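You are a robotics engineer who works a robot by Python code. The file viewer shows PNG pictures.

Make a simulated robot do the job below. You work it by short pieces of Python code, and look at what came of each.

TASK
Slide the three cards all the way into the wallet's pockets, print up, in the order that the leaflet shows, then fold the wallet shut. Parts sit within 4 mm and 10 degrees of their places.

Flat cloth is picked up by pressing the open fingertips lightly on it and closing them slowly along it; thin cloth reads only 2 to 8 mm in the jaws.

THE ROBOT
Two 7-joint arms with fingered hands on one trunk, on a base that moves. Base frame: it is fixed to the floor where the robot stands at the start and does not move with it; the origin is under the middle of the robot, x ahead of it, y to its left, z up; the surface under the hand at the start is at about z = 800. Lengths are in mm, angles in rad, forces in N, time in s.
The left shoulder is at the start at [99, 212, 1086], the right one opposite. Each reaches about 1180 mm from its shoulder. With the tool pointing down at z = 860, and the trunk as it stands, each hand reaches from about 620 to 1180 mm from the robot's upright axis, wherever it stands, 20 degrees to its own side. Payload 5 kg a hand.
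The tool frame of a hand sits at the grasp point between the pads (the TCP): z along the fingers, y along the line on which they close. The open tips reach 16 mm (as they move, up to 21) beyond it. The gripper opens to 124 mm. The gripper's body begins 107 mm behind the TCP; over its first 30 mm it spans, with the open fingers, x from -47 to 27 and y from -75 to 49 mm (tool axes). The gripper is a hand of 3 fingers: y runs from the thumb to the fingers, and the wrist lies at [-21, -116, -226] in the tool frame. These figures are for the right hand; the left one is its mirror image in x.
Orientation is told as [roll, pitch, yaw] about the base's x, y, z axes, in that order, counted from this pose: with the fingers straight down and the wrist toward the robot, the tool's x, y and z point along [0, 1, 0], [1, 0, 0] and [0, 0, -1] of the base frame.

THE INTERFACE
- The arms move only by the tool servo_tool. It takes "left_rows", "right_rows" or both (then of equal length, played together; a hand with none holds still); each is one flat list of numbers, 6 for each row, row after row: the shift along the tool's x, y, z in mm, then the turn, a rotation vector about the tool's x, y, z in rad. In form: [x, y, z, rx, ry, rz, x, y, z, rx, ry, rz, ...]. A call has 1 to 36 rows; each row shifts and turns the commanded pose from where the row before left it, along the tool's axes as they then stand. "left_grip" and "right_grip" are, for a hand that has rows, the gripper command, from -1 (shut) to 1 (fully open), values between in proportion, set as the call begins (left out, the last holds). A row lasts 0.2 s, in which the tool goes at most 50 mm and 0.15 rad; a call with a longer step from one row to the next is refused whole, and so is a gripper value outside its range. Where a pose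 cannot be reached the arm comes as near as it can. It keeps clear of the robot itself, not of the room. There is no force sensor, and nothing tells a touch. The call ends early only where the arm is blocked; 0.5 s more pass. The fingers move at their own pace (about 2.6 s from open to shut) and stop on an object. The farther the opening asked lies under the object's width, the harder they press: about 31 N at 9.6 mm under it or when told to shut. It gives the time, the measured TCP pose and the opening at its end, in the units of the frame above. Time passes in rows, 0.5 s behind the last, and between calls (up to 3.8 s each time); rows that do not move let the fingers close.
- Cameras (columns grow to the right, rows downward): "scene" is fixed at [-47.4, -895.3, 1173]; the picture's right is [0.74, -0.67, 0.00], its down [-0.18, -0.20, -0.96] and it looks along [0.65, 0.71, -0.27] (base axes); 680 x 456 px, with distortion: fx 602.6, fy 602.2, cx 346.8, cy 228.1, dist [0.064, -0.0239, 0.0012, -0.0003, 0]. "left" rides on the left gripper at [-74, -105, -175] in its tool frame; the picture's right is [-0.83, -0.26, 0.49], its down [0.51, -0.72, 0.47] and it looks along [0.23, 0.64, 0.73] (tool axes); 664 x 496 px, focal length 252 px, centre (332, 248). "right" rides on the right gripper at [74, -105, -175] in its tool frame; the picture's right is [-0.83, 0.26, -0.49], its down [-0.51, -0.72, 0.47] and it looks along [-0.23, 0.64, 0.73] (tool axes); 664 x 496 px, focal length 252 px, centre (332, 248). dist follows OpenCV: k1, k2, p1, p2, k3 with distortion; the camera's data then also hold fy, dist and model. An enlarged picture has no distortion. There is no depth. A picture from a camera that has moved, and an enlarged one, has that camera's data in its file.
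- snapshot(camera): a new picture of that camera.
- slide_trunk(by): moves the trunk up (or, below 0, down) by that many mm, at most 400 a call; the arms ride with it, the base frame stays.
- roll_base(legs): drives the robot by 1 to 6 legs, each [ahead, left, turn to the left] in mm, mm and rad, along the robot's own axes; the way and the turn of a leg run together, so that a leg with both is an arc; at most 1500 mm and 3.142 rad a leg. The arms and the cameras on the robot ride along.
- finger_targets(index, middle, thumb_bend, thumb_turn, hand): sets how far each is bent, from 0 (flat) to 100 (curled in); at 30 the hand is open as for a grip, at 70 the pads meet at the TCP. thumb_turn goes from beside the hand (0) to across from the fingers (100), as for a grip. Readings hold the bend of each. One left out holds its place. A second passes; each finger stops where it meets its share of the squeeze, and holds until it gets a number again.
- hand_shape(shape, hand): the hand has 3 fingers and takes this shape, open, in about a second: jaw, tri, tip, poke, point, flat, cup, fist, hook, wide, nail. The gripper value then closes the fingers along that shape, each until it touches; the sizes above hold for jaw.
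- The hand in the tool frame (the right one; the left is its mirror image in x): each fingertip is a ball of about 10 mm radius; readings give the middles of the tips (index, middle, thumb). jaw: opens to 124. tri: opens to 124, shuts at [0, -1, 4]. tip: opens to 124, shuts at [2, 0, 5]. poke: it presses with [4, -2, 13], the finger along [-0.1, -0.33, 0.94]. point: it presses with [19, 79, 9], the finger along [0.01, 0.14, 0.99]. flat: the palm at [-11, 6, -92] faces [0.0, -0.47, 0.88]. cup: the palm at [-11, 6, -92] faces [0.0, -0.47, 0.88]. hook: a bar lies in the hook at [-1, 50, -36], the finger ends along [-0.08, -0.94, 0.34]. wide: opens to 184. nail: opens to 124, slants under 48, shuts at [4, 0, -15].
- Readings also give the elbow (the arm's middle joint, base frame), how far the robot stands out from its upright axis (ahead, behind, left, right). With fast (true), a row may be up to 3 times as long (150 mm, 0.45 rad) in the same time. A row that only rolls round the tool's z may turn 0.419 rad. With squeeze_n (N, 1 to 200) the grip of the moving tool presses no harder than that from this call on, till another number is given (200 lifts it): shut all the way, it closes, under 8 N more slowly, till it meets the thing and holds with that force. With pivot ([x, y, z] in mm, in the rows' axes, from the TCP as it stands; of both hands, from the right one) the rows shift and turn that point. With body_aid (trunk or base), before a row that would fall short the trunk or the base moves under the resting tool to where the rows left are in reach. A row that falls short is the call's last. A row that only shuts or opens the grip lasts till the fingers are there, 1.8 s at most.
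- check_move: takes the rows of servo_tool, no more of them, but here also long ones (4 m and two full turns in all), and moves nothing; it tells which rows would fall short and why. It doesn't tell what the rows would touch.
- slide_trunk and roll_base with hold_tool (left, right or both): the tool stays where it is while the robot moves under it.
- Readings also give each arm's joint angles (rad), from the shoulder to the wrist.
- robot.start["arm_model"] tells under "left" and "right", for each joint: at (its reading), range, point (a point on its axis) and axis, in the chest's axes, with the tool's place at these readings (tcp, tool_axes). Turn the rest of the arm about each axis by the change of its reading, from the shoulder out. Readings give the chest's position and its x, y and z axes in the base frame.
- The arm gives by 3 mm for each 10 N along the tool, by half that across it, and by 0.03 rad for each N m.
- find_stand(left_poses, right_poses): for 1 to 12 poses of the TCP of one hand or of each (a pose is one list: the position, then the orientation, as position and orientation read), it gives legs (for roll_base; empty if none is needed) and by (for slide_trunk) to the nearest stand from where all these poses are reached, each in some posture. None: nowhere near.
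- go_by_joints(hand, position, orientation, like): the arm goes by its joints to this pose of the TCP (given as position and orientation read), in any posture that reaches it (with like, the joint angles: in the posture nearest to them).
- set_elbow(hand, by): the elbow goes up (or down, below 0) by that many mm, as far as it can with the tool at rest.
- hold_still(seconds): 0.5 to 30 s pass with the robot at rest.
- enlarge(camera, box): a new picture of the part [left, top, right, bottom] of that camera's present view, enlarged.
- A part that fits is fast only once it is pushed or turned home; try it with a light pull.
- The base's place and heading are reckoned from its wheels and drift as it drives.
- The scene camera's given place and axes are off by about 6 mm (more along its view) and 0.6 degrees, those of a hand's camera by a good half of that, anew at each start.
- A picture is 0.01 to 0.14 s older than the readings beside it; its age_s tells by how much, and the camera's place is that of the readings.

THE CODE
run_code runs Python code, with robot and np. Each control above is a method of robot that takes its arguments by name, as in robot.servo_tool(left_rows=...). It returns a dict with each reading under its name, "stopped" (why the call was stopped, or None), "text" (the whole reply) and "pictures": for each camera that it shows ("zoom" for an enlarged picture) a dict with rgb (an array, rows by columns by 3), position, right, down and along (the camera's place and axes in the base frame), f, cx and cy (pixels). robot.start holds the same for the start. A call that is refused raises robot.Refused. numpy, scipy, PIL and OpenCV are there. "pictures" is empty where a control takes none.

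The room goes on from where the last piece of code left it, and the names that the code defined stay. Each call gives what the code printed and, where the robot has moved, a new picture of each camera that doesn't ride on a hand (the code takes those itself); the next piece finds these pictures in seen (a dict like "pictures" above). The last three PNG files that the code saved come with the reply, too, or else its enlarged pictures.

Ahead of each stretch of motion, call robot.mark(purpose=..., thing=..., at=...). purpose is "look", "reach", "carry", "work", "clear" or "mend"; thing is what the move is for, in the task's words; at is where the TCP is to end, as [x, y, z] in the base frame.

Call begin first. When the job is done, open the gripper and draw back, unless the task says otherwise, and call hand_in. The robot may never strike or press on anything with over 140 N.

Request:
begin()

```text
The code runs in /workdir/runs/start0.
time_s: 0.0
left_position: [699.3, 248.7, 1072.9]
left_orientation: [0.0, -0.001, 0.0]
left_width: 123.7
left_shape: jaw
left_bend: [30.0, 30.0, 30.0, 97.0]
left_fingertips: [[-8.7, 71.2, 3.9], [15.7, 71.7, 5.2], [-0.1, -71.6, 1.7]]
left_joint angles: [1.794, 0.771, -0.497, 2.07, 1.014, -2.011, 0.777]
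left_elbow: [437.5, 535.8, 973.6]
right_position: [693.9, -271.8, 1051.6]
right_orientation: [0.001, 0.001, 0.0]
right_width: 123.5
right_shape: jaw
right_bend: [30.0, 30.0, 30.0, 97.0]
right_fingertips: [[8.1, 70.7, 3.4], [-15.4, 72.3, 5.5], [0.0, -72.6, 1.8]]
right_joint angles: [0.216, 2.224, 0.59, 2.098, 1.571, -0.941, 1.026]
right_elbow: [247.6, -582.9, 1352.5]
trunk travel left (down, up): [-275.0, 288.0]
robot x, y, heading: [-0.1, -2.6, -0.001]
stands out: [795.0, 297.0, 629.0, 676.0]
chest position: [84.0, 0.7, 1098.4]
chest axes: [[0.8074, 0.0, -0.59], [0.0, 1.0, 0.0], [0.59, 0.0, 0.8074]]
at 0 s; pictures: scene
```

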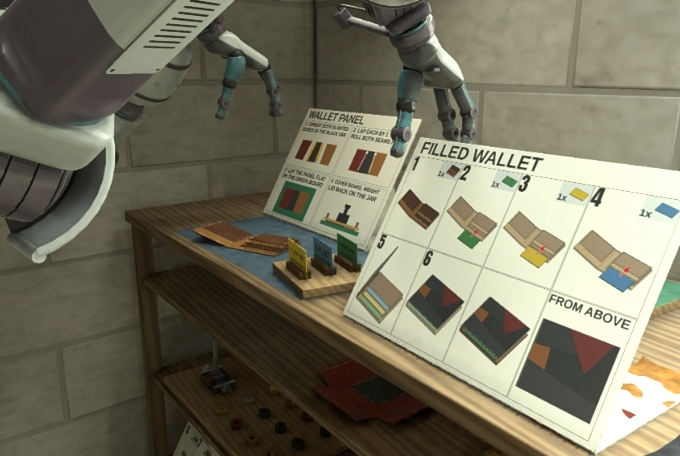

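```python
from PIL import Image
import json
def save(p,name):
    Image.fromarray(p['rgb']).save(name)
print(robot.start.keys())
print(robot.start['arm_model'])
r=robot.enlarge(camera='scene',box=[340,130,680,456]); save(r['pictures']['zoom'],'leaf.png')
r=robot.snapshot(camera='left'); L0=r['pictures']['left']; save(L0,'l0.png')
r=robot.snapshot(camera='right'); R0=r['pictures']['right']; save(R0,'r0.png')
print({k:v for k,v in L0.items() if k!='rgb'})
print({k:v for k,v in R0.items() if k!='rgb'})
```

```text
dict_keys(['stopped', 'text', 'time_s', 'left_position', 'left_orientation', 'left_width', 'left_shape', 'left_bend', 'left_fingertips', 'left_joint angles', 'left_elbow', 'right_position', 'right_orientation', 'right_width', 'right_shape', 'right_bend', 'right_fingertips', 'right_joint angles', 'right_elbow', 'trunk travel left (down, up)', 'robot x, y, heading', 'stands out', 'chest position', 'chest axes', 'pictures', 'arm_model'])
{'left': {'at': [1.7935, 0.77161, -0.49759, 2.06979, 1.01439, -2.0101, 0.77615], 'range': [[-1.15192, 2.96706], [-0.40143, 2.56563], [-2.56563, 2.56563], [0.03491, 2.51327], [-2.86234, 2.86234], [-2.00713, 2.00713], [-3.00197, 3.00197]], 'point': [[20.0, 127.9, 0.0], [20.0, 211.7, 0.0], [120.3, 311.8, 22.7], [359.1, 533.0, 109.2], [352.3, 459.6, 234.9], [286.2, 269.2, 457.5], [338.9, 269.2, 441.6]], 'axis': [[0.0, -1.0, 0.0], [-0.221, 0.0, 0.9753], [-0.699, -0.6973, -0.1584], [0.7031, -0.6298, -0.3301], [0.22, 0.634, -0.7414], [-0.2029, -0.7136, -0.6705], [-0.9571, 0.0, 0.2896]], 'slides': [False, False, False, False, False, False, False], 'tcp': [512.8, 247.8, 343.8], 'tool_axes': [[0.0, 1.0, 0.0], [0.8073, 0.0, 0.5901], [0.5901, 0.0, -0.8073]]}, 'right': {'at': [0.21694, 2.22285, 0.58975, 2.09754, 1.57149, -0.94091, 1.02625], 'range':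 [[-1.15192, 2.96706], [-0.40143, 2.56563], [-2.56563, 2.56563], [0.03491, 2.51327], [-2.86234, 2.86234], [-2.00713, 2.00713], [-3.00197, 3.00197]], 'point': [[20.0, -128.0, 0.0], [20.0, -211.7, 0.0], [1.2, -325.8, 85.0], [-16.8, -579.9, 305.4], [88.9, -500.8, 367.3], [294.6, -293.2, 436.4], [347.2, -293.2, 420.5]], 'axis': [[0.0, -1.0, 0.0], [-0.9765, 0.0, -0.2153], [-0.1306, -0.7949, 0.5926], [-0.6853, 0.5043, 0.5254], [0.685, 0.6913, 0.23], [0.2476, -0.5178, 0.8189], [0.9572, 0.0, -0.2895]], 'slides': [False, False, False, False, False, False, False], 'tcp': [521.1, -271.8, 322.7], 'tool_axes': [[-0.0001, 1.0, -0.0002], [0.8072, 0.0002, 0.5902], [0.5902, -0.0001, -0.8072]]}}
{'position': array([ 594.6,  174.1, 1247.5]), 'right': array([-0.2621, -0.8299, -0.4925]), 'down': array([-0.7214,  0.5074, -0.4712]), 'along': array([ 0.641 ,  0.2317, -0.7318]), 'f': 251.8, 'cx': 332.0, 'cy': 248.0, 'age_s': 0.032}
{'position': array([ 588.8, -198.9, 1226.5]), 'right': array([ 0.262 , -0.8297,  0.4928]), 'down': array([-0.7219, -0.5074, -0.4705]), 'along': array([ 0.6405, -0.2325, -0.7319]), 'f': 251.8, 'cx': 332.0, 'cy': 248.0, 'age_s': 0.04}
at 0 s; pictures: leaf.png, l0.png, r0.png
```

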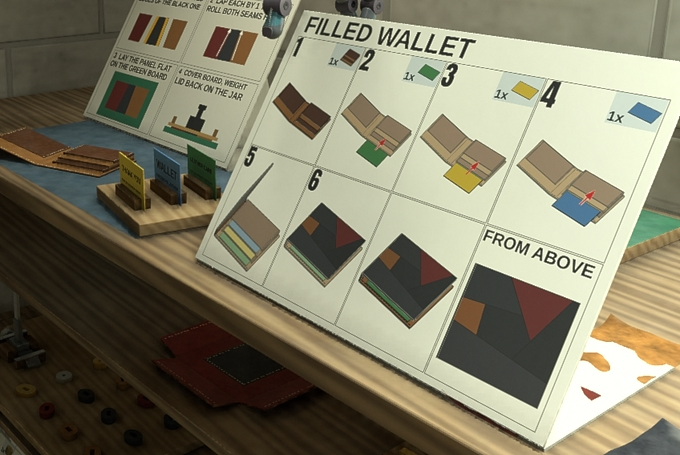

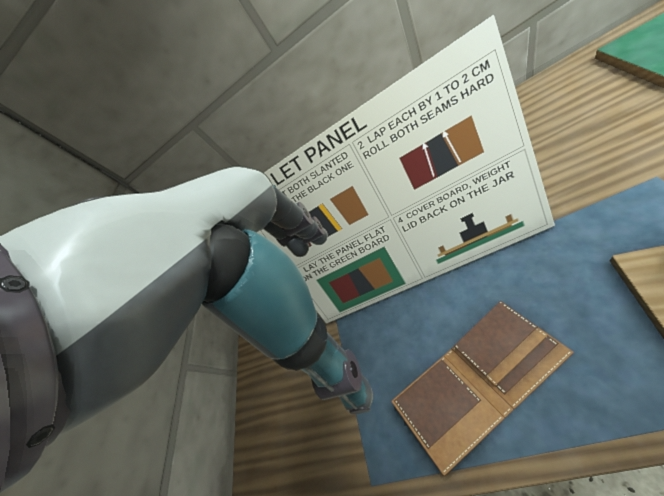

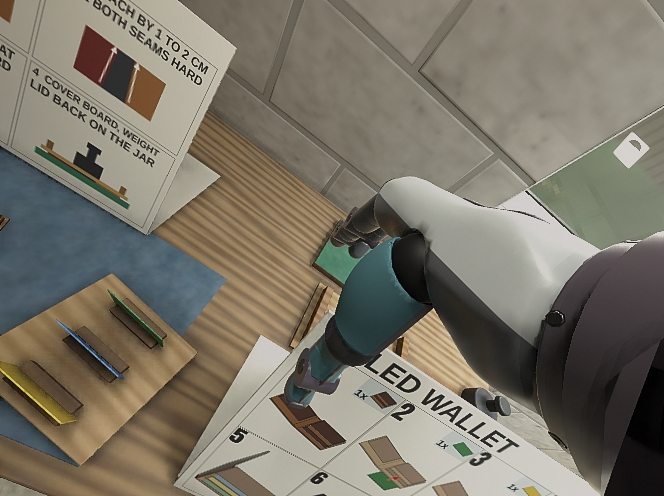

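```python
def zoom(cam,box,name):
    r=robot.enlarge(camera=cam,box=box); p=r['pictures']['zoom']; save(p,name); return p
z1=zoom('scene',[390,160,540,280],'a.png')
z2=zoom('scene',[500,170,680,310],'b.png')
z3=zoom('scene',[340,235,540,385],'c.png')
```

```text
at 0 s; pictures: a.png, b.png, c.png
```

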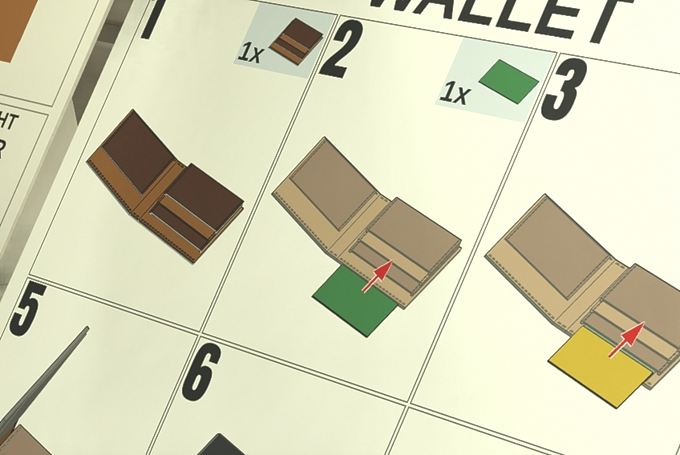

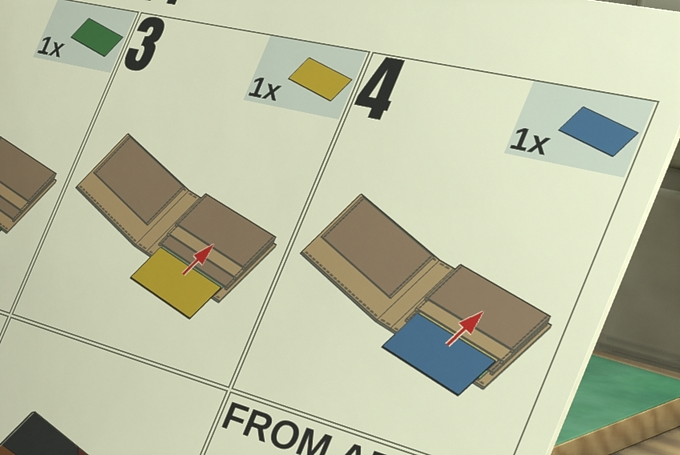

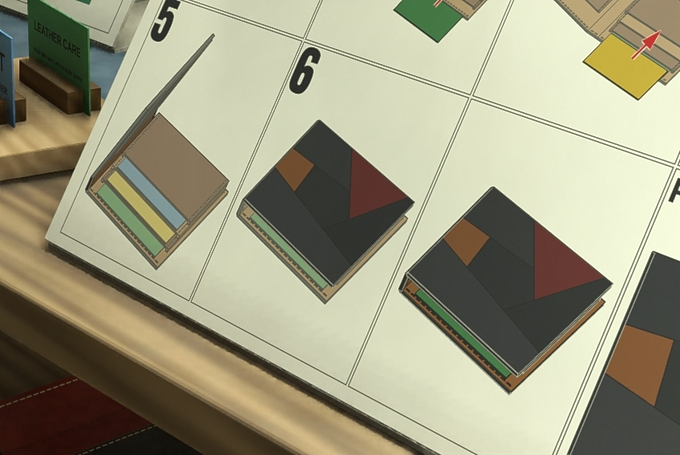

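```python
zs_w=zoom('scene',[185,200,305,280],'a.png')
zs_c=zoom('scene',[265,220,385,305],'b.png')
zl_w=zoom('left',[375,295,595,480],'c.png')
for p in (zs_w,zs_c,zl_w): print({k:v for k,v in p.items() if k!='rgb'}, p['rgb'].shape)
```

```text
{'position': array([ -47.4, -895.3, 1173. ]), 'right': array([ 0.7387, -0.674 ,  0.    ]), 'down': array([-0.1808, -0.1981, -0.9634]), 'along': array([ 0.6493,  0.7116, -0.2682]), 'f': 3431.0, 'cx': 917.3, 'cy': 160.0, 'age_s': 0.032} (455, 680, 3)
{'position': array([ -47.4, -895.3, 1173. ]), 'right': array([ 0.7387, -0.674 ,  0.    ]), 'down': array([-0.1808, -0.1981, -0.9634]), 'along': array([ 0.6493,  0.7116, -0.2682]), 'f': 3229.9, 'cx': 456.3, 'cy': 43.4, 'age_s': 0.032} (455, 680, 3)
{'position': array([ 594.6,  174.1, 1247.5]), 'right': array([-0.2621, -0.8299, -0.4925]), 'down': array([-0.7214,  0.5074, -0.4712]), 'along': array([ 0.641 ,  0.2317, -0.7318]), 'f': 675.1, 'cx': -78.2, 'cy': -126.0, 'age_s': 0.032} (496, 664, 3)
at 0 s; pictures: a.png, b.png, c.png
```

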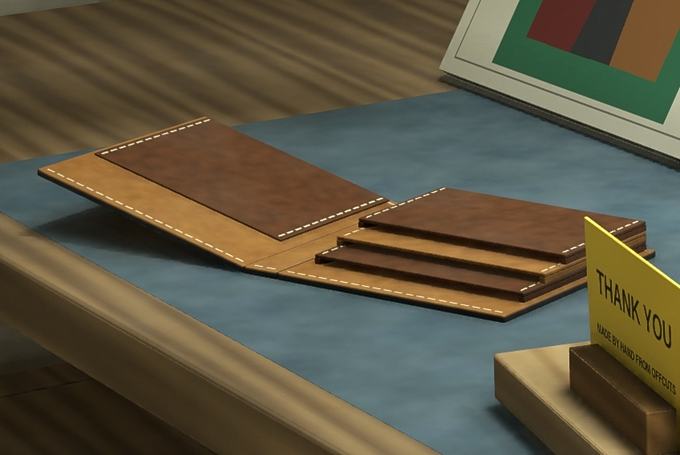

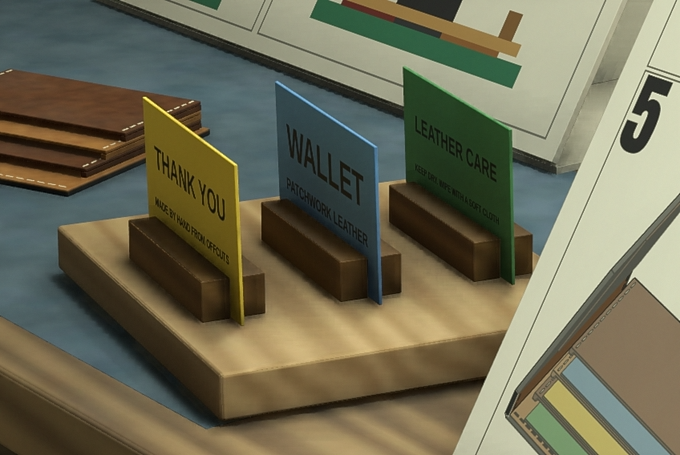

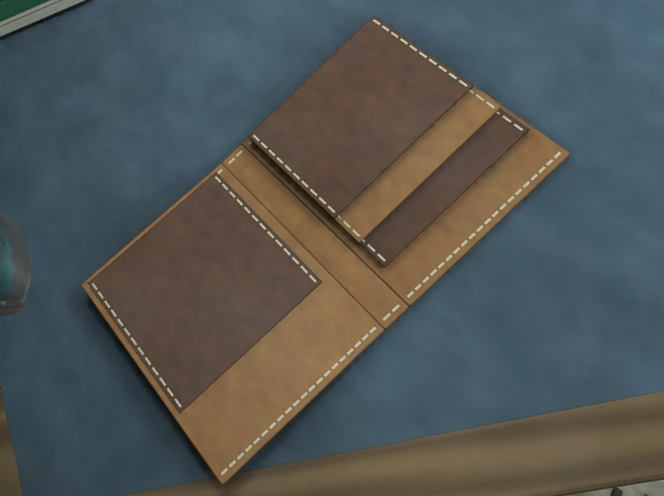

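```python
zr_c=zoom('right',[0,260,220,470],'a.png')
zs_p=zoom('scene',[225,220,305,270],'b.png')
zl_p=zoom('left',[445,295,580,420],'c.png')
for p in (zr_c,zs_p,zl_p): print({k:v for k,v in p.items() if k!='rgb'}, p['rgb'].shape)
```

```text
{'position': array([ 588.8, -198.9, 1226.5]), 'right': array([ 0.262 , -0.8297,  0.4928]), 'down': array([-0.7219, -0.5074, -0.4705]), 'along': array([ 0.6405, -0.2325, -0.7319]), 'f': 594.7, 'cx': 784.2, 'cy': -28.3, 'age_s': 0.04} (496, 664, 3)
{'position': array([ -47.4, -895.3, 1173. ]), 'right': array([ 0.7387, -0.674 ,  0.    ]), 'down': array([-0.1808, -0.1981, -0.9634]), 'along': array([ 0.6493,  0.7116, -0.2682]), 'f': 5143.0, 'cx': 1036.3, 'cy': 83.4, 'age_s': 0.032} (455, 680, 3)
{'position': array([ 594.6,  174.1, 1247.5]), 'right': array([-0.2621, -0.8299, -0.4925]), 'down': array([-0.7214,  0.5074, -0.4712]), 'along': array([ 0.641 ,  0.2317, -0.7318]), 'f': 999.2, 'cx': -384.2, 'cy': -186.5, 'age_s': 0.032} (496, 664, 3)
at 0 s; pictures: a.png, b.png, c.png
```

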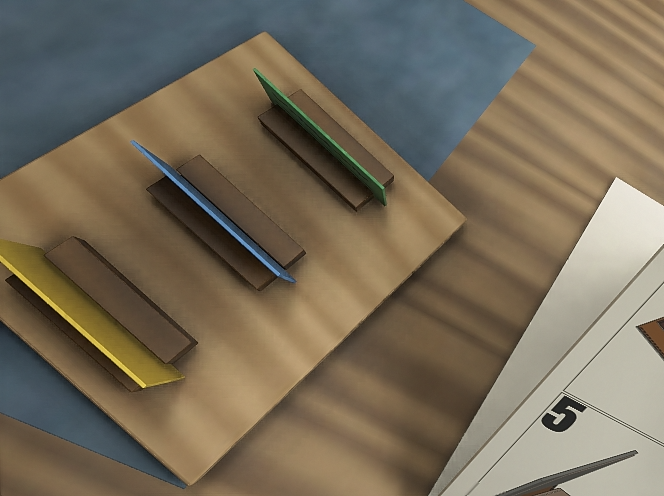

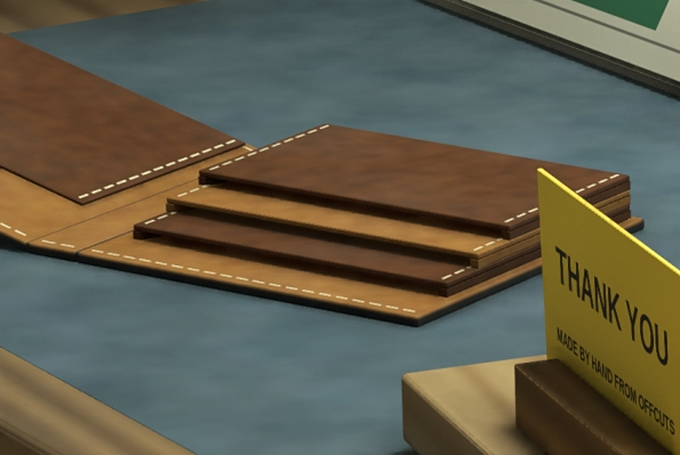

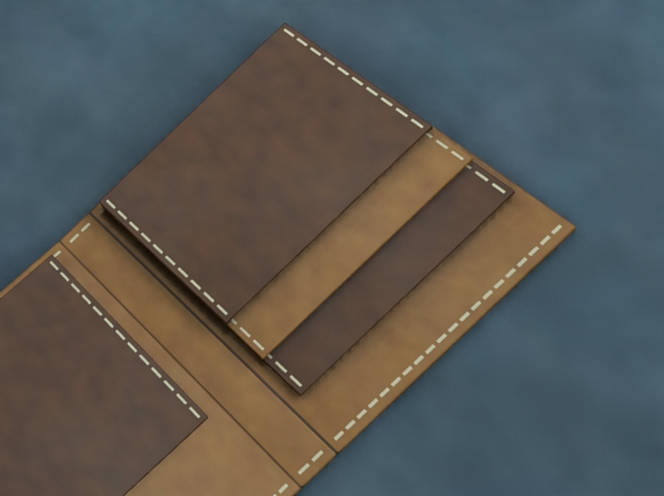

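```python
np.set_printoptions(precision=1,suppress=True,linewidth=150)
def ray(p,u,v):
    d=np.array(p['along'])+np.array(p['right'])*(u-p['cx'])/p['f']+np.array(p['down'])*(v-p['cy'])/p['f']
    return np.array(p['position'],float), d/np.linalg.norm(d)
def tri(*obs):
    A=np.zeros((3,3));b=np.zeros(3);rs=[]
    for p,u,v in obs:
        o,d=ray(p,u,v);M=np.eye(3)-np.outer(d,d);A+=M;b+=M@o;rs.append((o,M))
    X=np.linalg.solve(A,b)
    return X,np.array([np.linalg.norm(M@(X-o)) for o,M in rs])
def onz(p,u,v,z):
    o,d=ray(p,u,v);return o+d*(z-o[2])/d[2]
def proj(p,X):
    d=np.array(X)-p['position'];z=d@p['along']
    return np.array([p['cx']+p['f']*(d@p['right'])/z,p['cy']+p['f']*(d@p['down'])/z])
W={'top_farL':((328,124),(102,203)),'top_farR':((629,175),(284,23)),'top_nearR':((509,226),(432,127)),'top_nearL':((199,171),(227,321)),
'mid_nearR':((477,257),(473,160)),'mid_nearL':((166,198),(264,358)),'low_nearR':((445,283),(514,191)),'low_nearL':((134,226),(302,393)),
'base_nearR':((416,318),(575,228)),'base_nearL':((77,252),(336,453)),'spine_nearL':((28,243),(302,486))}
for k,(a,b) in W.items(): print(k,*tri((zs_p,*a),(zl_p,*b)))
for k,a,b in [('cov_near',(38,170),(223,483)),('cov_far',(209,117),(83,285))]: print(k,*tri((zs_w,*a),(zl_w,*b)))
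C={'g_L':((404,67),(255,69)),'g_R':((512,128),(385,194)),'b_L':((277,82),(133,141)),'b_R':((377,147),(292,281)),'y_R':((237,165),(143,388)),'rack_nearR':((221,377),(190,485)),'y_Rb':((243,323),(184,378))}
for k,(a,b) in C.items(): print(k,*tri((zs_c,*a),(zr_c,*b)))
```

```text
top_farL [685.1 183.4 802.5] [1.1 1.1]
top_farR [714.6  91.3 803.3] [0.5 0.5]
top_nearR [664.   74.8 804. ] [0. 0.]
top_nearL [635.1 167.4 803.3] [0.7 0.7]
mid_nearR [651.1  70.6 799.7] [0.1 0.1]
mid_nearL [622.1 163.3 799.7] [1. 1.]
low_nearR [638.8  66.6 796.8] [0.1 0.1]
low_nearL [609.7 158.9 796. ] [0.9 0.9]
base_nearR [624.1  58.9 793. ] [0.3 0.3]
base_nearL [592.8 159.6 792.6] [1.5 1.5]
spine_nearL [587.9 174.4 792.6] [1.6 1.6]
cov_near [557.1 272.8 815.7] [2.6 2.6]
cov_far [650.2 303.2 813.8] [2.9 2.9]
g_L [674.4 -75.5 860.4] [1. 1.]
g_R [ 646.8 -160.   862.7] [1. 1.]
b_L [628.1 -61.5 861.1] [1.1 1.1]
b_R [ 600.8 -148.4  863.2] [0.8 0.8]
y_R [ 556.  -129.6  862.6] [1.1 1.1]
rack_nearR [ 526.3 -158.4  807.2] [0.4 0.4]
y_Rb [ 557.7 -129.8  809.1] [0.6 0.6]
at 0 s; pictures: none, as the robot has not moved
```

```python
import cv2
def zavg(cam,box,n=4):
    ps=[robot.enlarge(camera=cam,box=box)['pictures']['zoom'] for i in range(n)]
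    p=dict(ps[0]); p['rgb']=np.mean([q['rgb'].astype(float) for q in ps],0).astype(np.uint8); return p
def gam(p,g=0.6):
    return (255*(p['rgb']/255.)**g).astype(np.uint8)
za=zavg('scene',[236,234,263,252]); Image.fromarray(gam(za)).save('a.png')
zb=zavg('scene',[270,238,300,258]); Image.fromarray(gam(zb)).save('b.png')
zc=zavg('scene',[288,245,324,285]); Image.fromarray(gam(zc)).save('c.png')
for p in (za,zb,zc): print({k:v for k,v in p.items() if k in('f','cx','cy')}, p['rgb'].shape)
```

```text
{'f': 9626.2, 'cx': 1891.1, 'cy': -9.7} (455, 680, 3)
{'f': 9626.2, 'cx': 1325.9, 'cy': -89.9} (455, 680, 3)
{'f': 6862.0, 'cx': 804.5, 'cy': -192.2} (455, 680, 3)
at 0 s; pictures: a.png, b.png, c.png
```

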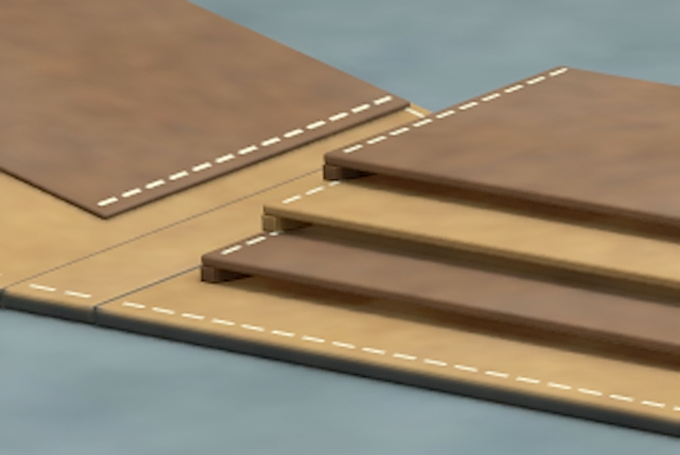

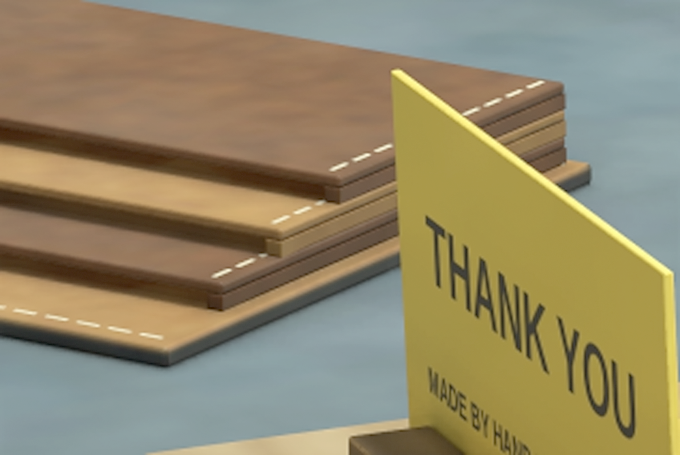

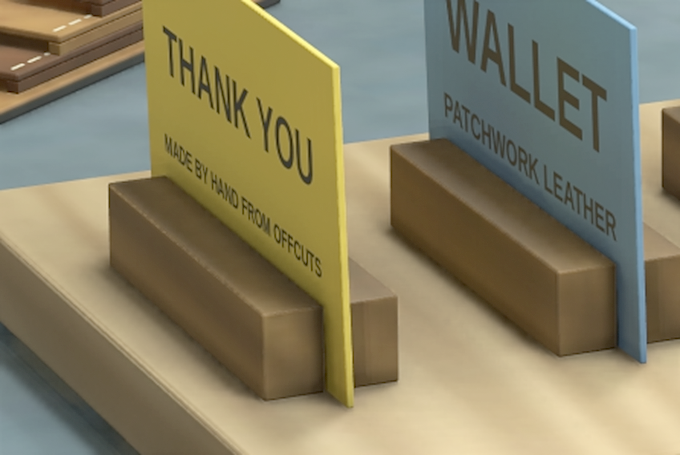

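```python
za=zavg('scene',[350,0,520,165],2); Image.fromarray(gam(za,0.8)).save('a.png')
zb=zavg('scene',[170,0,320,130],2); Image.fromarray(gam(zb,0.8)).save('b.png')
zc=zavg('left',[270,180,420,430],2); Image.fromarray(gam(zc,0.8)).save('c.png')
```

```text
at 0 s; pictures: a.png, b.png, c.png
```

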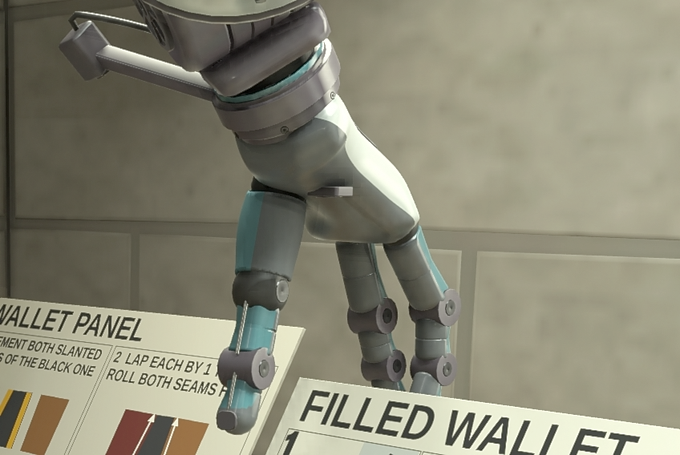

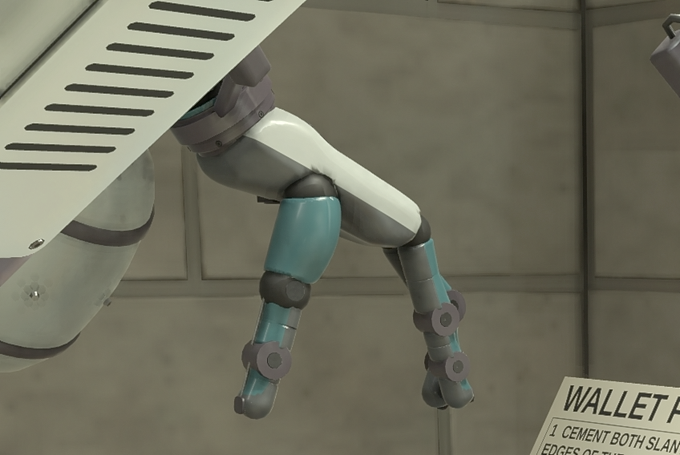

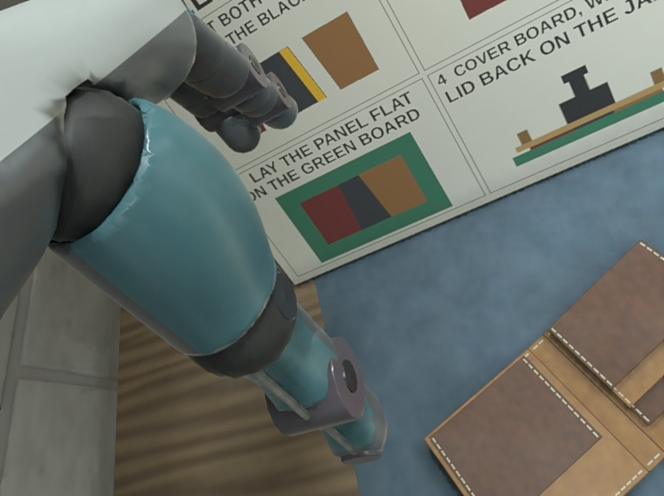

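```python
S0=zavg('scene',[0,0,680,456],2); Image.fromarray(gam(S0,0.7)).resize((1360,910),Image.LANCZOS).save('a.png')
Image.fromarray(gam(L0,0.8)).resize((1328,992),Image.LANCZOS).save('b.png')
Image.fromarray(gam(R0,0.8)).resize((1328,992),Image.LANCZOS).save('c.png')
print({k:v for k,v in S0.items() if k in('f','cx','cy')}, S0['rgb'].shape)
```

```text
{'f': 606.5, 'cx': 342.7, 'cy': 228.0} (455, 680, 3)
at 0 s; pictures: a.png, b.png, c.png
```

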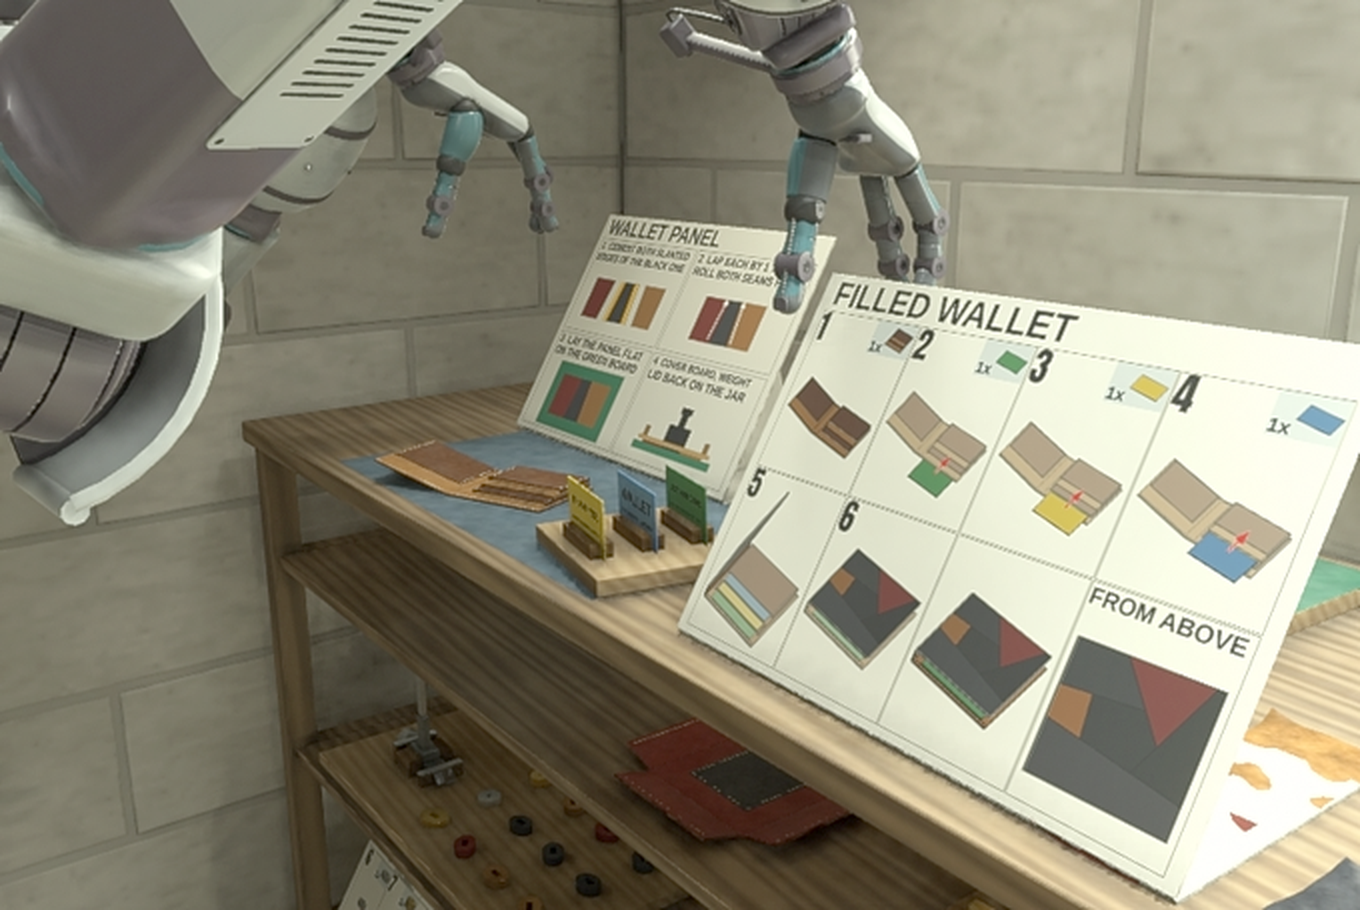

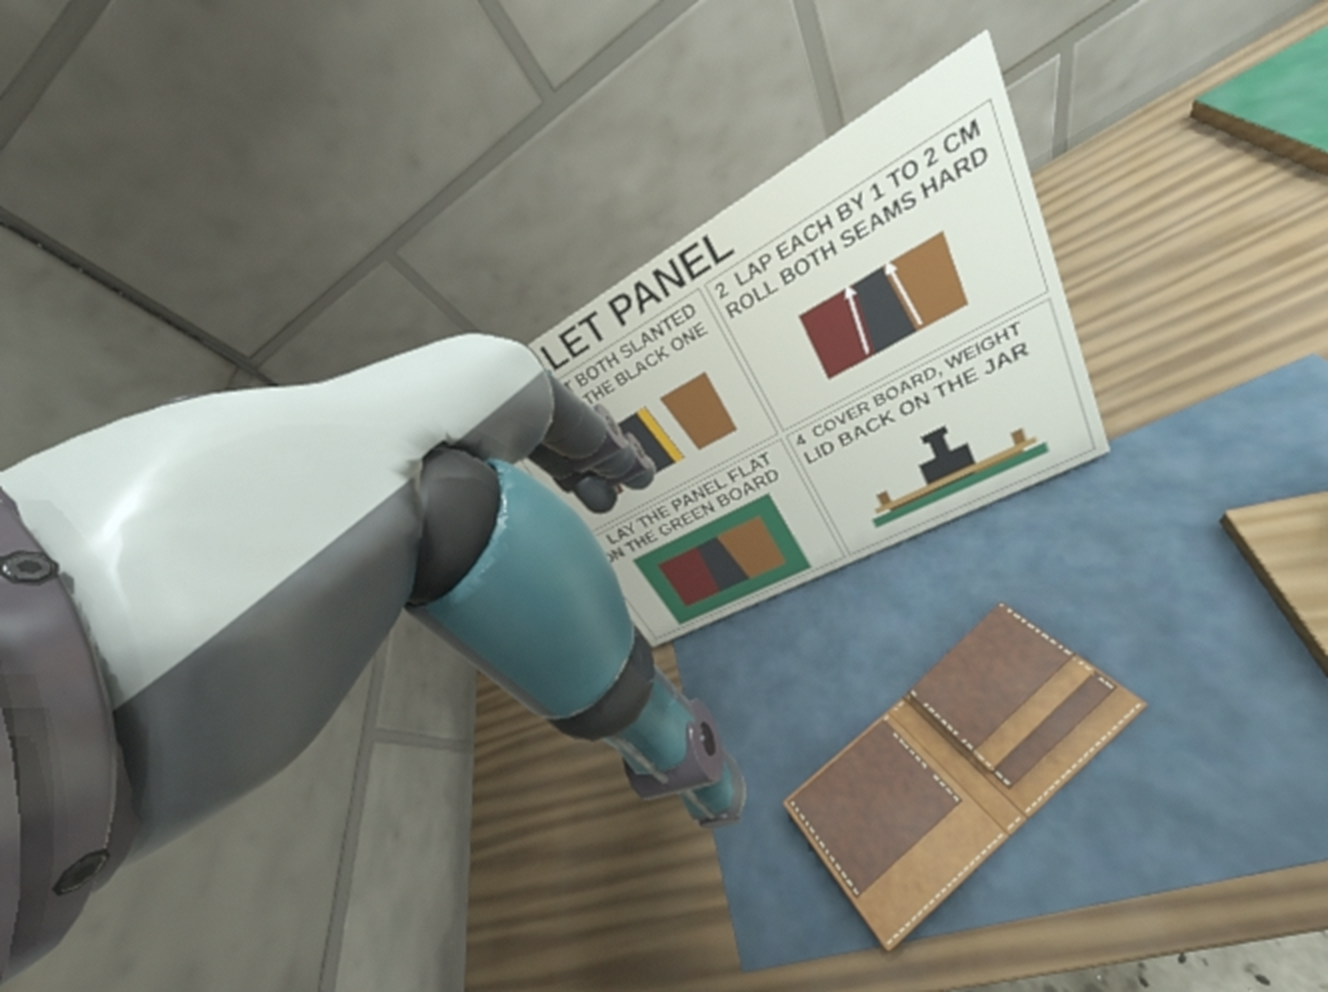

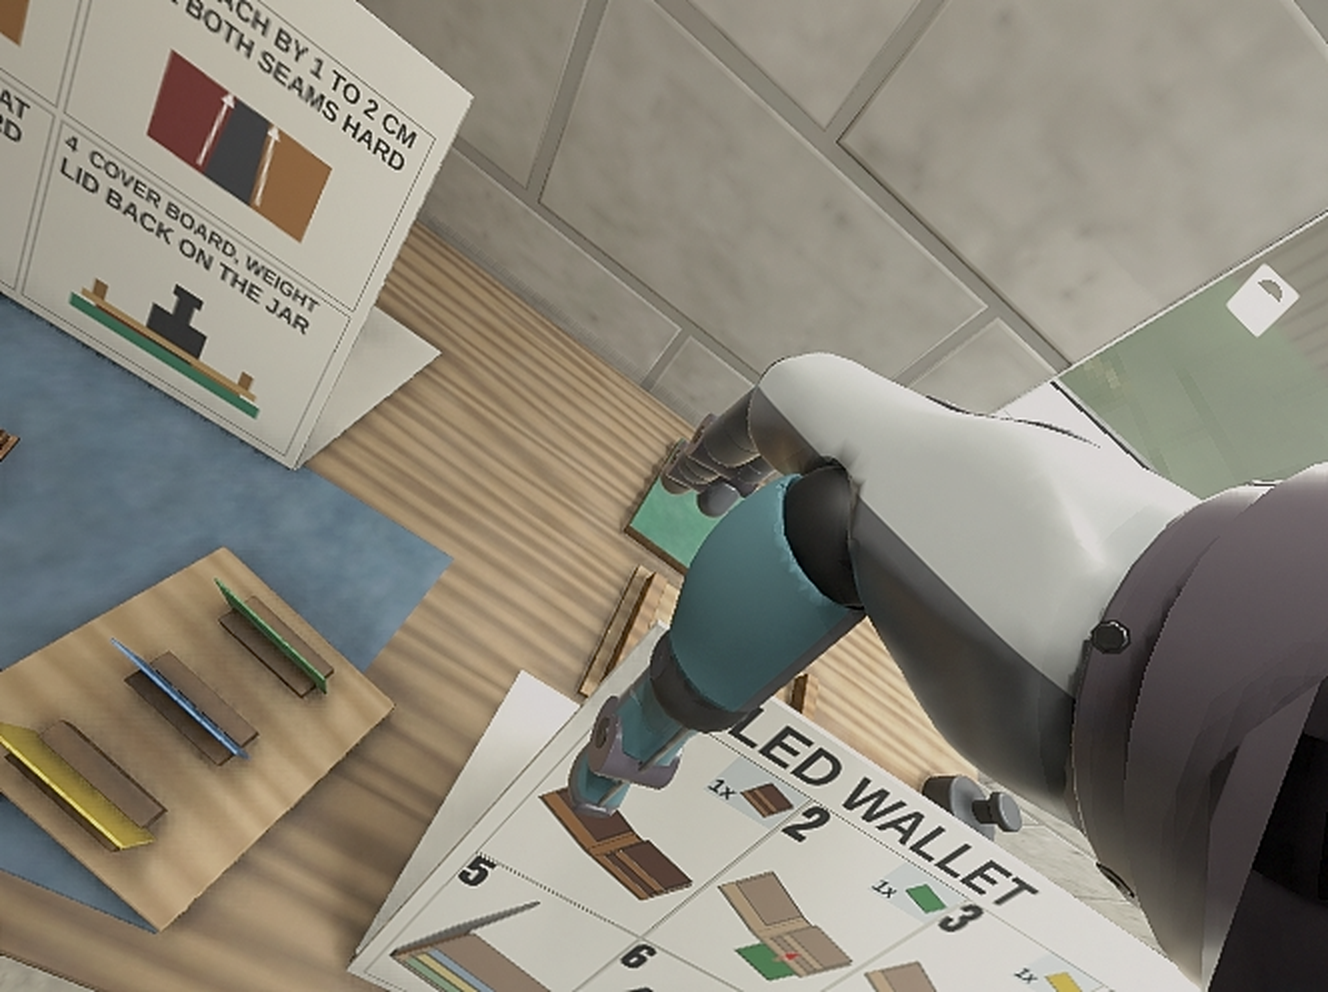

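```python
def h(p,u,v): return (p,u/2,v/2)
print('leafA top R',*tri(h(S0,836,237),h(L0,988,31),h(R0,472,96)))
print('leafA bot R',*tri(h(L0,1109,451),h(R0,295,468)))
print('leafA bot L',*tri(h(L0,655,645),h(S0,518,424)))
print('leafB top L',*tri(h(S0,832,274),h(R0,662,624)))
print('leafB bot L',*tri(h(S0,679,630),h(R0,349,970)))
print('leafB bot R',onz(*h(S0,1178,897),790))
print('table corner',onz(*h(S0,244,422),790))
for a in [(1000,966),(1328,930),(466,980),(476,680)]: print('L table',onz(*h(L0,*a),790))
print('R table',onz(*h(R0,0,955),790),onz(*h(R0,85,992),790),onz(*h(R0,420,222),790))
print('rack corner',*tri(h(L0,1226,511),h(R0,222,547)))
print('mat',*tri(h(L0,1311,354),h(R0,452,556)),*tri(h(L0,744,970),h(S0,342,461)))
# room corner
o,d=ray(*h(S0,622,100)); o2,d2=ray(*h(L0,250,362))
A=np.array([d[:2],-d2[:2]]).T; t=np.linalg.solve(A,(o2-o)[:2]); print('room corner',o+t[0]*d)
from scipy.spatial.transform import Rotation as Rot
from scipy.optimize import least_squares
R_0=np.array([[0,1,0],[1,0,0],[0,0,-1.]]).T
def o2R(o): return Rot.from_euler('xyz',o).as_matrix()@R_0
def R2o(R): return Rot.from_matrix(R@R_0.T).as_euler('xyz')
AM=robot.start['arm_model']
st=robot.start
def fk(hand,q,chest=None,pts=False):
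    m=AM[hand]; c=chest or st
    R=np.eye(3);t=np.zeros(3);P=[]
    for i in range(7):
        a=np.array(m['axis'][i]);p=np.array(m['point'][i]);P.append(R@p+t)
        Ri=Rot.from_rotvec(a/np.linalg.norm(a)*(q[i]-m['at'][i])).as_matrix()
        t=R@(p-Ri@p)+t;R=R@Ri
    Cx=np.array(c['chest axes']).T;cp=np.array(c['chest position'])
    X=Cx@(R@np.array(m['tcp'])+t)+cp;RR=Cx@R@np.array(m['tool_axes']).T
    if pts: return X,RR,np.array([Cx@p+cp for p in P])
    return X,RR
for hd in('left','right'): print(fk(hd,st[hd+'_joint angles'],pts=True))
```

```text
leafA top R [ 932.6  -53.1 1059. ] [5.6 6.3 4.1]
leafA bot R [780.6 -40.2 807. ] [0.4 0.4]
leafA bot L [824.7 384.7 789.3] [0.5 0.5]
leafB top L [ 679.2 -269.9 1056.1] [0.7 0.7]
leafB bot L [ 529.9 -254.8  794.1] [0.3 0.3]
leafB bot R [ 499.8 -668.7  790. ]
table corner [564.8 632.9 790. ]
L table [531.4 220.3 790. ]
L table [511.1  65.2 790. ]
L table [618.  656.8 790. ]
L table [896.5 635.9 790. ]
R table [ 501.3 -102.7  790. ] [ 496.7 -144.   790. ] [1142.4   73.2  790. ]
rack corner [702.2 -49.9 820.2] [0.3 0.3]
mat [ 775.9 -175.2  807.4] [0.1 0.1] [569.8 382.  789.6] [5. 5.]
room corner [1213.6  634.  1200.6]
(array([ 700.8,  248.4, 1073.9]), array([[-0.,  1.,  0.],
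       [ 1.,  0., -0.],
       [-0.,  0., -1.]]), array([[ 100.1,  128.6, 1086.6],
       [ 100.1,  212.4, 1086.6],
       [ 194.6,  312.4, 1045.8],
       [ 438.6,  533.5,  974.8],
       [ 507.1,  460.1, 1080.4],
       [ 584.8,  269.8, 1299.3],
       [ 617.9,  269.8, 1255.4]]))
(array([ 695. , -270.7, 1051. ]), array([[-0.,  1., -0.],
       [ 1.,  0., -0.],
       [-0., -0., -1.]]), array([[ 100.1, -127.3, 1086.6],
       [ 100.1, -211. , 1086.6],
       [ 135.2, -325. , 1166.4],
       [ 251. , -578.8, 1355.1],
       [ 372.8, -499.6, 1342.6],
       [ 579.4, -291.9, 1276.6],
       [ 612.5, -291.9, 1232.7]]))
at 0 s; pictures: none, as the robot has not moved
```

```python
def Rz(a): return Rot.from_euler('z',a,degrees=True).as_matrix()
def toolR(yaw,down,thumb):
    # tool z pointing 'down' deg below horizontal, heading yaw; thumb 'L' or 'R'
    z=np.array([np.cos(np.radians(down)),0,-np.sin(np.radians(down))])
    y=np.array([0,-1.,0]) if thumb=='L' else np.array([0,1.,0])
    return Rz(yaw)@np.array([np.cross(y,z),y,z]).T
def ik(hand,X,R,q0,chest=None,w=0.0):
    rg=np.array(AM[hand]['range'])
    def f(q):
        x,r=fk(hand,q,chest); return np.r_[(x-X)/100,Rot.from_matrix(r@R.T).as_rotvec()*2,w*(q-q0)]
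    s=least_squares(f,np.clip(q0,rg[:,0]+1e-3,rg[:,1]-1e-3),bounds=(rg[:,0],rg[:,1]),max_nfev=60)
    return s.x,np.linalg.norm(s.fun[:6])
rng=np.random.default_rng(0)
def sols(hand,X,R,n=14,chest=None):
    rg=np.array(AM[hand]['range']);out=[]
    for i in range(n):
        q,e=ik(hand,X,R,rng.uniform(rg[:,0],rg[:,1]),chest)
        if e<0.01: out.append((np.min(np.minimum(q-rg[:,0],rg[:,1]-q)),q,fk(hand,q,chest,True)[2][3]))
    return sorted(out,key=lambda a:-a[0])
np.set_printoptions(precision=2,suppress=True,linewidth=150)
for name,X,R in [('rack R',[660,-118,855],toolR(-18,50,'R')),('wal L',[585,100,808],toolR(18,48,'L')),('rack L',[660,-118,855],toolR(-18,50,'L')),('wal R',[585,100,808],toolR(18,48,'R'))]:
    print(name,R2o(R))
    for m,q,e in sols('right',np.array(X),R)[:6]: print('   %.2f'%m,q,e.round())
    try: print(robot.find_stand(right_poses=[list(map(float,X))+list(map(float,R2o(R)))])['text'])
    except Exception as ex: print(ex)
```

```text
rack R [-0.7   0.    1.26]
   0.12 [-0.39  2.24  0.81  2.39 -2.62  0.71 -2.58] [ 383. -570. 1233.]
   0.12 [ 1.18  0.67 -0.49  2.39  0.7  -1.45 -0.49] [ 327. -496.  774.]
   0.12 [ 1.33  0.83 -0.69  2.39 -2.41  1.31  2.81] [ 338. -550.  845.]
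   0.12 [ 1.35  0.85 -0.72  2.39  0.74 -1.29 -0.31] [ 340. -555.  854.]
   0.12 [ 2.46  1.01 -1.99  2.39 -2.5   0.83 -2.84] [ 375. -600. 1145.]
   0.03 [ 2.23  1.05 -1.73  2.39 -2.45  0.91 -2.97] [ 369. -608. 1089.]
legs: []
by: 0.0
wal L [ 0.73  0.   -1.26]
   0.01 [ 0.61 -0.39 -0.79  2.19  1.93  1.73 -1.55] [116.  -4. 654.]
   0.00 [ 0.83 -0.2  -0.9   2.19 -1.03 -2.    1.73] [213. -86. 637.]
   0.00 [ 2.34  0.05 -1.98  2.19  1.03 -2.01 -2.64] [ 577. -202. 1140.]
   0.00 [ 2.34  0.05 -1.98  2.19 -2.11  2.01  0.5 ] [ 577. -202. 1140.]
legs: []
by: 0.0
rack L [ 0.7   0.   -1.88]
   0.01 [ 2.5   0.38 -2.05  2.12 -1.77  1.99  0.65] [ 541. -358. 1205.]
   0.01 [ 0.94 -0.36 -0.39  2.12  1.78  2.   -1.51] [266. -29. 675.]
   0.01 [ 0.92 -0.4  -0.37  2.12 -1.39 -1.96  1.62] [258. -14. 679.]
   0.00 [ 2.49  0.38 -2.04  2.12 -1.78  2.01  0.65] [ 542. -360. 1201.]
   0.00 [ 0.94 -0.35 -0.4   2.12  1.78  2.01 -1.51] [268. -33. 674.]
legs: []
by: 0.0
wal R [-0.73  0.    1.88]
   0.19 [ 0.88 -0.1  -0.37  2.32 -2.53  1.77  1.77] [ 248. -151.  634.]
   0.19 [ 0.91 -0.02 -0.42  2.32  0.66 -1.72 -1.29] [ 263. -187.  636.]
   0.19 [ 1.36  0.54 -0.93  2.32 -2.28  1.19  2.39] [ 398. -432.  783.]
   0.19 [ 1.79  0.7  -1.4   2.32 -2.3   0.87  2.71] [ 460. -491.  938.]
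   0.19 [ 1.98  0.71 -1.59  2.32  0.79 -0.76 -0.29] [ 477. -495.  999.]
   0.19 [ 2.24  0.67 -1.87  2.32  0.67 -0.61 -0.02] [ 496. -483. 1093.]
legs: []
by: 0.0
at 0 s; pictures: scene
```

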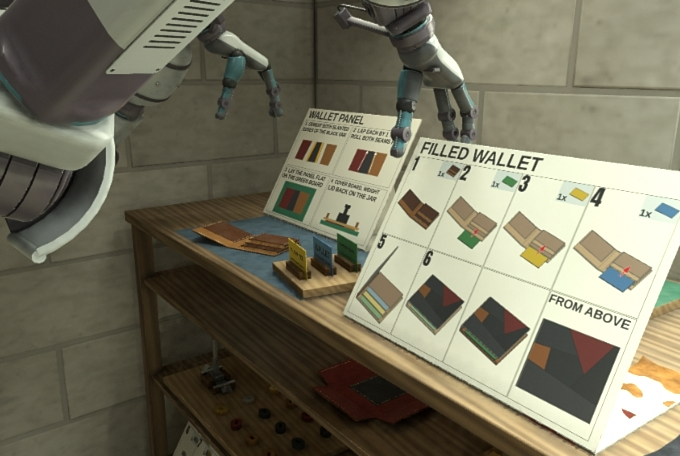

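```python
def chest_at(dx,dy,dyaw=0,dz=0):
    return {'chest position':Rz(dyaw)@np.array(st['chest position'])+np.array([dx,dy,dz]),'chest axes':(Rz(dyaw)@np.array(st['chest axes']).T).T}
import time
t0=time.time()
for dx,dy in [(-200,0),(-300,0),(-400,0)]:
  ch=chest_at(dx,dy)
  for name,X,R in [('rack L',[660,-118,855],toolR(-18,50,'L')),('wal R',[585,100,808],toolR(18,48,'R')),('wal L',[585,100,808],toolR(18,48,'L'))]:
    print(dx,dy,name)
    for m,q,e in sols('right',np.array(X),R,n=16,chest=ch)[:7]: print('   %.2f'%m,q,e.round())
print(time.time()-t0)
```

```text
-200 0 rack L
   0.05 [ 1.27 -0.35 -0.18  1.6   1.97  1.87 -1.3 ] [197. -41. 750.]
   0.03 [ 1.27 -0.38 -0.15  1.6  -1.2  -1.85  1.83] [192. -30. 752.]
   0.02 [ 1.27 -0.38 -0.15  1.6   1.93  1.84 -1.32] [191. -27. 753.]
   0.01 [ 1.31 -0.22 -0.31  1.6  -1.02 -2.    1.91] [218. -96. 746.]
   0.01 [ 1.27 -0.4  -0.13  1.6  -1.22 -1.83  1.82] [189. -22. 754.]
   0.00 [ 1.27 -0.4  -0.13  1.6   1.92  1.82 -1.32] [189. -21. 754.]
   0.00 [ 1.27 -0.4  -0.13  1.6  -1.22 -1.82  1.82] [189. -21. 754.]
-200 0 wal R
   0.69 [ 1.73  0.55 -1.17  1.82 -1.92  0.86  2.15] [ 285. -434.  905.]
   0.69 [ 1.87  0.59 -1.36  1.82 -1.87  0.73  2.21] [ 297. -448.  960.]
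   0.69 [ 1.46  0.39 -0.8   1.82  1.08 -1.14 -1.14] [ 250. -369.  798.]
   0.69 [ 2.02  0.61 -1.55  1.82 -1.82  0.6   2.27] [ 307. -454. 1013.]
   0.69 [ 2.04  0.61 -1.57  1.82 -1.82  0.58  2.28] [ 309. -454. 1020.]
   0.69 [ 1.55  0.46 -0.93  1.82  1.14 -1.03 -1.08] [ 264. -399.  837.]
   0.67 [ 1.34  0.27 -0.62  1.82  0.99 -1.29 -1.24] [ 228. -316.  752.]
-200 0 wal L
   0.28 [ 2.35  0.14 -2.    1.81 -2.26  1.72  0.11] [ 375. -245. 1144.]
   0.12 [ 1.06 -0.28 -0.59  1.81 -0.84 -1.76  1.75] [118. -58. 687.]
   0.11 [ 2.55  0.02 -2.22  1.81  1.07 -1.52 -2.9 ] [ 357. -191. 1231.]
   0.08 [ 1.21 -0.1  -0.77  1.81  2.54  1.93 -1.19] [ 182. -137.  705.]
   0.06 [ 1.02 -0.34 -0.54  1.81  2.24  1.7  -1.44] [ 98. -32. 688.]
   0.04 [ 1.26 -0.06 -0.82  1.81 -0.54 -1.96  2.01] [ 198. -156.  715.]
   0.04 [ 2.45  0.09 -2.11  1.81  0.97 -1.63 -2.97] [ 369. -223. 1186.]
-300 0 rack L
   0.15 [ 2.28  0.25 -1.87  1.25 -2.17  1.85 -0.06] [ 272. -295. 1113.]
   0.11 [ 1.48 -0.29 -0.16  1.25 -1.02 -1.83  2.  ] [166. -70. 809.]
   0.11 [ 1.48 -0.29 -0.16  1.25 -1.03 -1.82  2.  ] [165. -69. 810.]
   0.05 [ 1.52 -0.14 -0.38  1.25 -0.77 -1.95  2.11] [ 187. -131.  814.]
   0.03 [ 1.47 -0.38 -0.03  1.25 -1.16 -1.74  1.96] [154. -34. 815.]
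   0.01 [ 1.47 -0.39 -0.01  1.25  1.96  1.72 -1.19] [152. -28. 817.]
   0.01 [ 2.09  0.27 -1.55  1.25  0.66 -2.    2.94] [ 268. -305. 1034.]
-300 0 wal R
   0.88 [ 1.86  0.47 -1.27  1.52 -1.68  0.77  1.91] [ 220. -399.  950.]
   0.78 [ 2.19  0.49 -1.76  1.52 -1.33  0.46  1.87] [ 239. -405. 1075.]
   0.74 [ 2.23  0.48 -1.82  1.52 -1.27  0.42  1.85] [ 240. -402. 1091.]
   0.14 [ 2.6   0.27 -2.42  1.52 -2.62 -0.21 -2.7 ] [ 242. -316. 1243.]
   0.11 [ 1.32 -0.29 -0.02  1.52  0.55 -1.65 -1.79] [118. -75. 754.]
   0.00 [ 2.57  0.3  -2.37  1.52 -2.86 -0.19 -2.5 ] [ 243. -328. 1230.]
-300 0 wal L
   0.37 [ 2.26  0.14 -1.91  1.55 -2.36  1.64 -0.12] [ 278. -246. 1102.]
   0.24 [ 1.33 -0.14 -0.67  1.55  2.59  1.77 -1.18] [ 123. -120.  744.]
   0.21 [ 1.36 -0.1  -0.73  1.55 -0.48 -1.8   2.01] [ 136. -137.  752.]
   0.15 [ 1.48  0.   -0.89  1.55 -0.28 -1.86  2.18] [ 173. -185.  786.]
   0.12 [ 1.41 -0.06 -0.79  1.55  2.74  1.83 -1.06] [ 151. -158.  764.]
   0.06 [ 1.9   0.18 -1.45  1.55 -2.8   1.84 -0.45] [ 256. -263.  947.]
   0.05 [ 1.89  0.18 -1.44  1.55 -2.81  1.85 -0.46] [ 255. -263.  943.]
-400 0 rack L
   0.41 [ 2.3   0.02 -2.09  0.75 -1.99  1.6  -0.26] [ 179. -190. 1115.]
   0.23 [ 2.08  0.07 -1.47  0.75 -2.61  1.78 -0.42] [ 177. -208. 1032.]
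   0.21 [ 1.8  -0.1  -0.58  0.75 -0.43 -1.8   2.36] [ 149. -143.  930.]
   0.18 [ 1.95  0.03 -1.1   0.75  0.13 -1.83  2.57] [ 168. -193.  981.]
   0.06 [ 1.74 -0.34  0.07  0.75 -1.11 -1.61  2.17] [121. -55. 917.]
   0.04 [ 1.74 -0.36  0.13  0.75 -1.17 -1.59  2.16] [119. -47. 919.]
   0.01 [ 1.75 -0.39  0.21  0.75  1.89  1.56 -0.99] [116. -37. 923.]
-400 0 wal R
   0.73 [ 1.94  0.33 -1.3   1.14  1.72 -0.79 -1.55] [ 150. -333.  974.]
   0.62 [ 2.27  0.31 -1.94  1.14 -0.66  0.48  1.3 ] [ 165. -327. 1107.]
   0.61 [ 1.71  0.21 -0.83  1.14 -1.81  1.05  1.57] [ 130. -284.  886.]
   0.53 [ 1.64  0.13 -0.64  1.14  1.18 -1.16 -1.61] [ 120. -253.  858.]
   0.33 [ 2.41  0.24 -2.23  1.14 -0.11  0.42  0.95] [ 166. -297. 1163.]
   0.00 [ 2.48  0.17 -2.41  1.14 -2.86 -0.43 -2.45] [ 164. -269. 1193.]
   0.00 [ 2.48  0.17 -2.41  1.14 -2.86 -0.43 -2.45] [ 164. -269. 1193.]
-400 0 wal L
   0.24 [ 1.5  -0.17 -0.64  1.23 -0.46 -1.61  2.03] [  75. -111.  805.]
   0.16 [ 1.45 -0.24 -0.52  1.23  2.56  1.56 -1.19] [ 57. -81. 794.]
   0.16 [ 1.44 -0.24 -0.51  1.23 -0.59 -1.56  1.94] [ 56. -78. 793.]
   0.11 [ 1.96  0.1  -1.47  1.23 -2.76  1.63 -0.53] [ 167. -224.  975.]
   0.02 [ 1.38 -0.38 -0.31  1.23 -0.8  -1.46  1.82] [ 26. -24. 788.]
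   0.02 [ 1.38 -0.38 -0.31  1.23 -0.8  -1.45  1.82] [ 25. -23. 788.]
   0.02 [ 1.38 -0.38 -0.3   1.23 -0.81 -1.45  1.82] [ 25. -22. 788.]
13.582581281661987
at 0 s; pictures: none, as the robot has not moved
```

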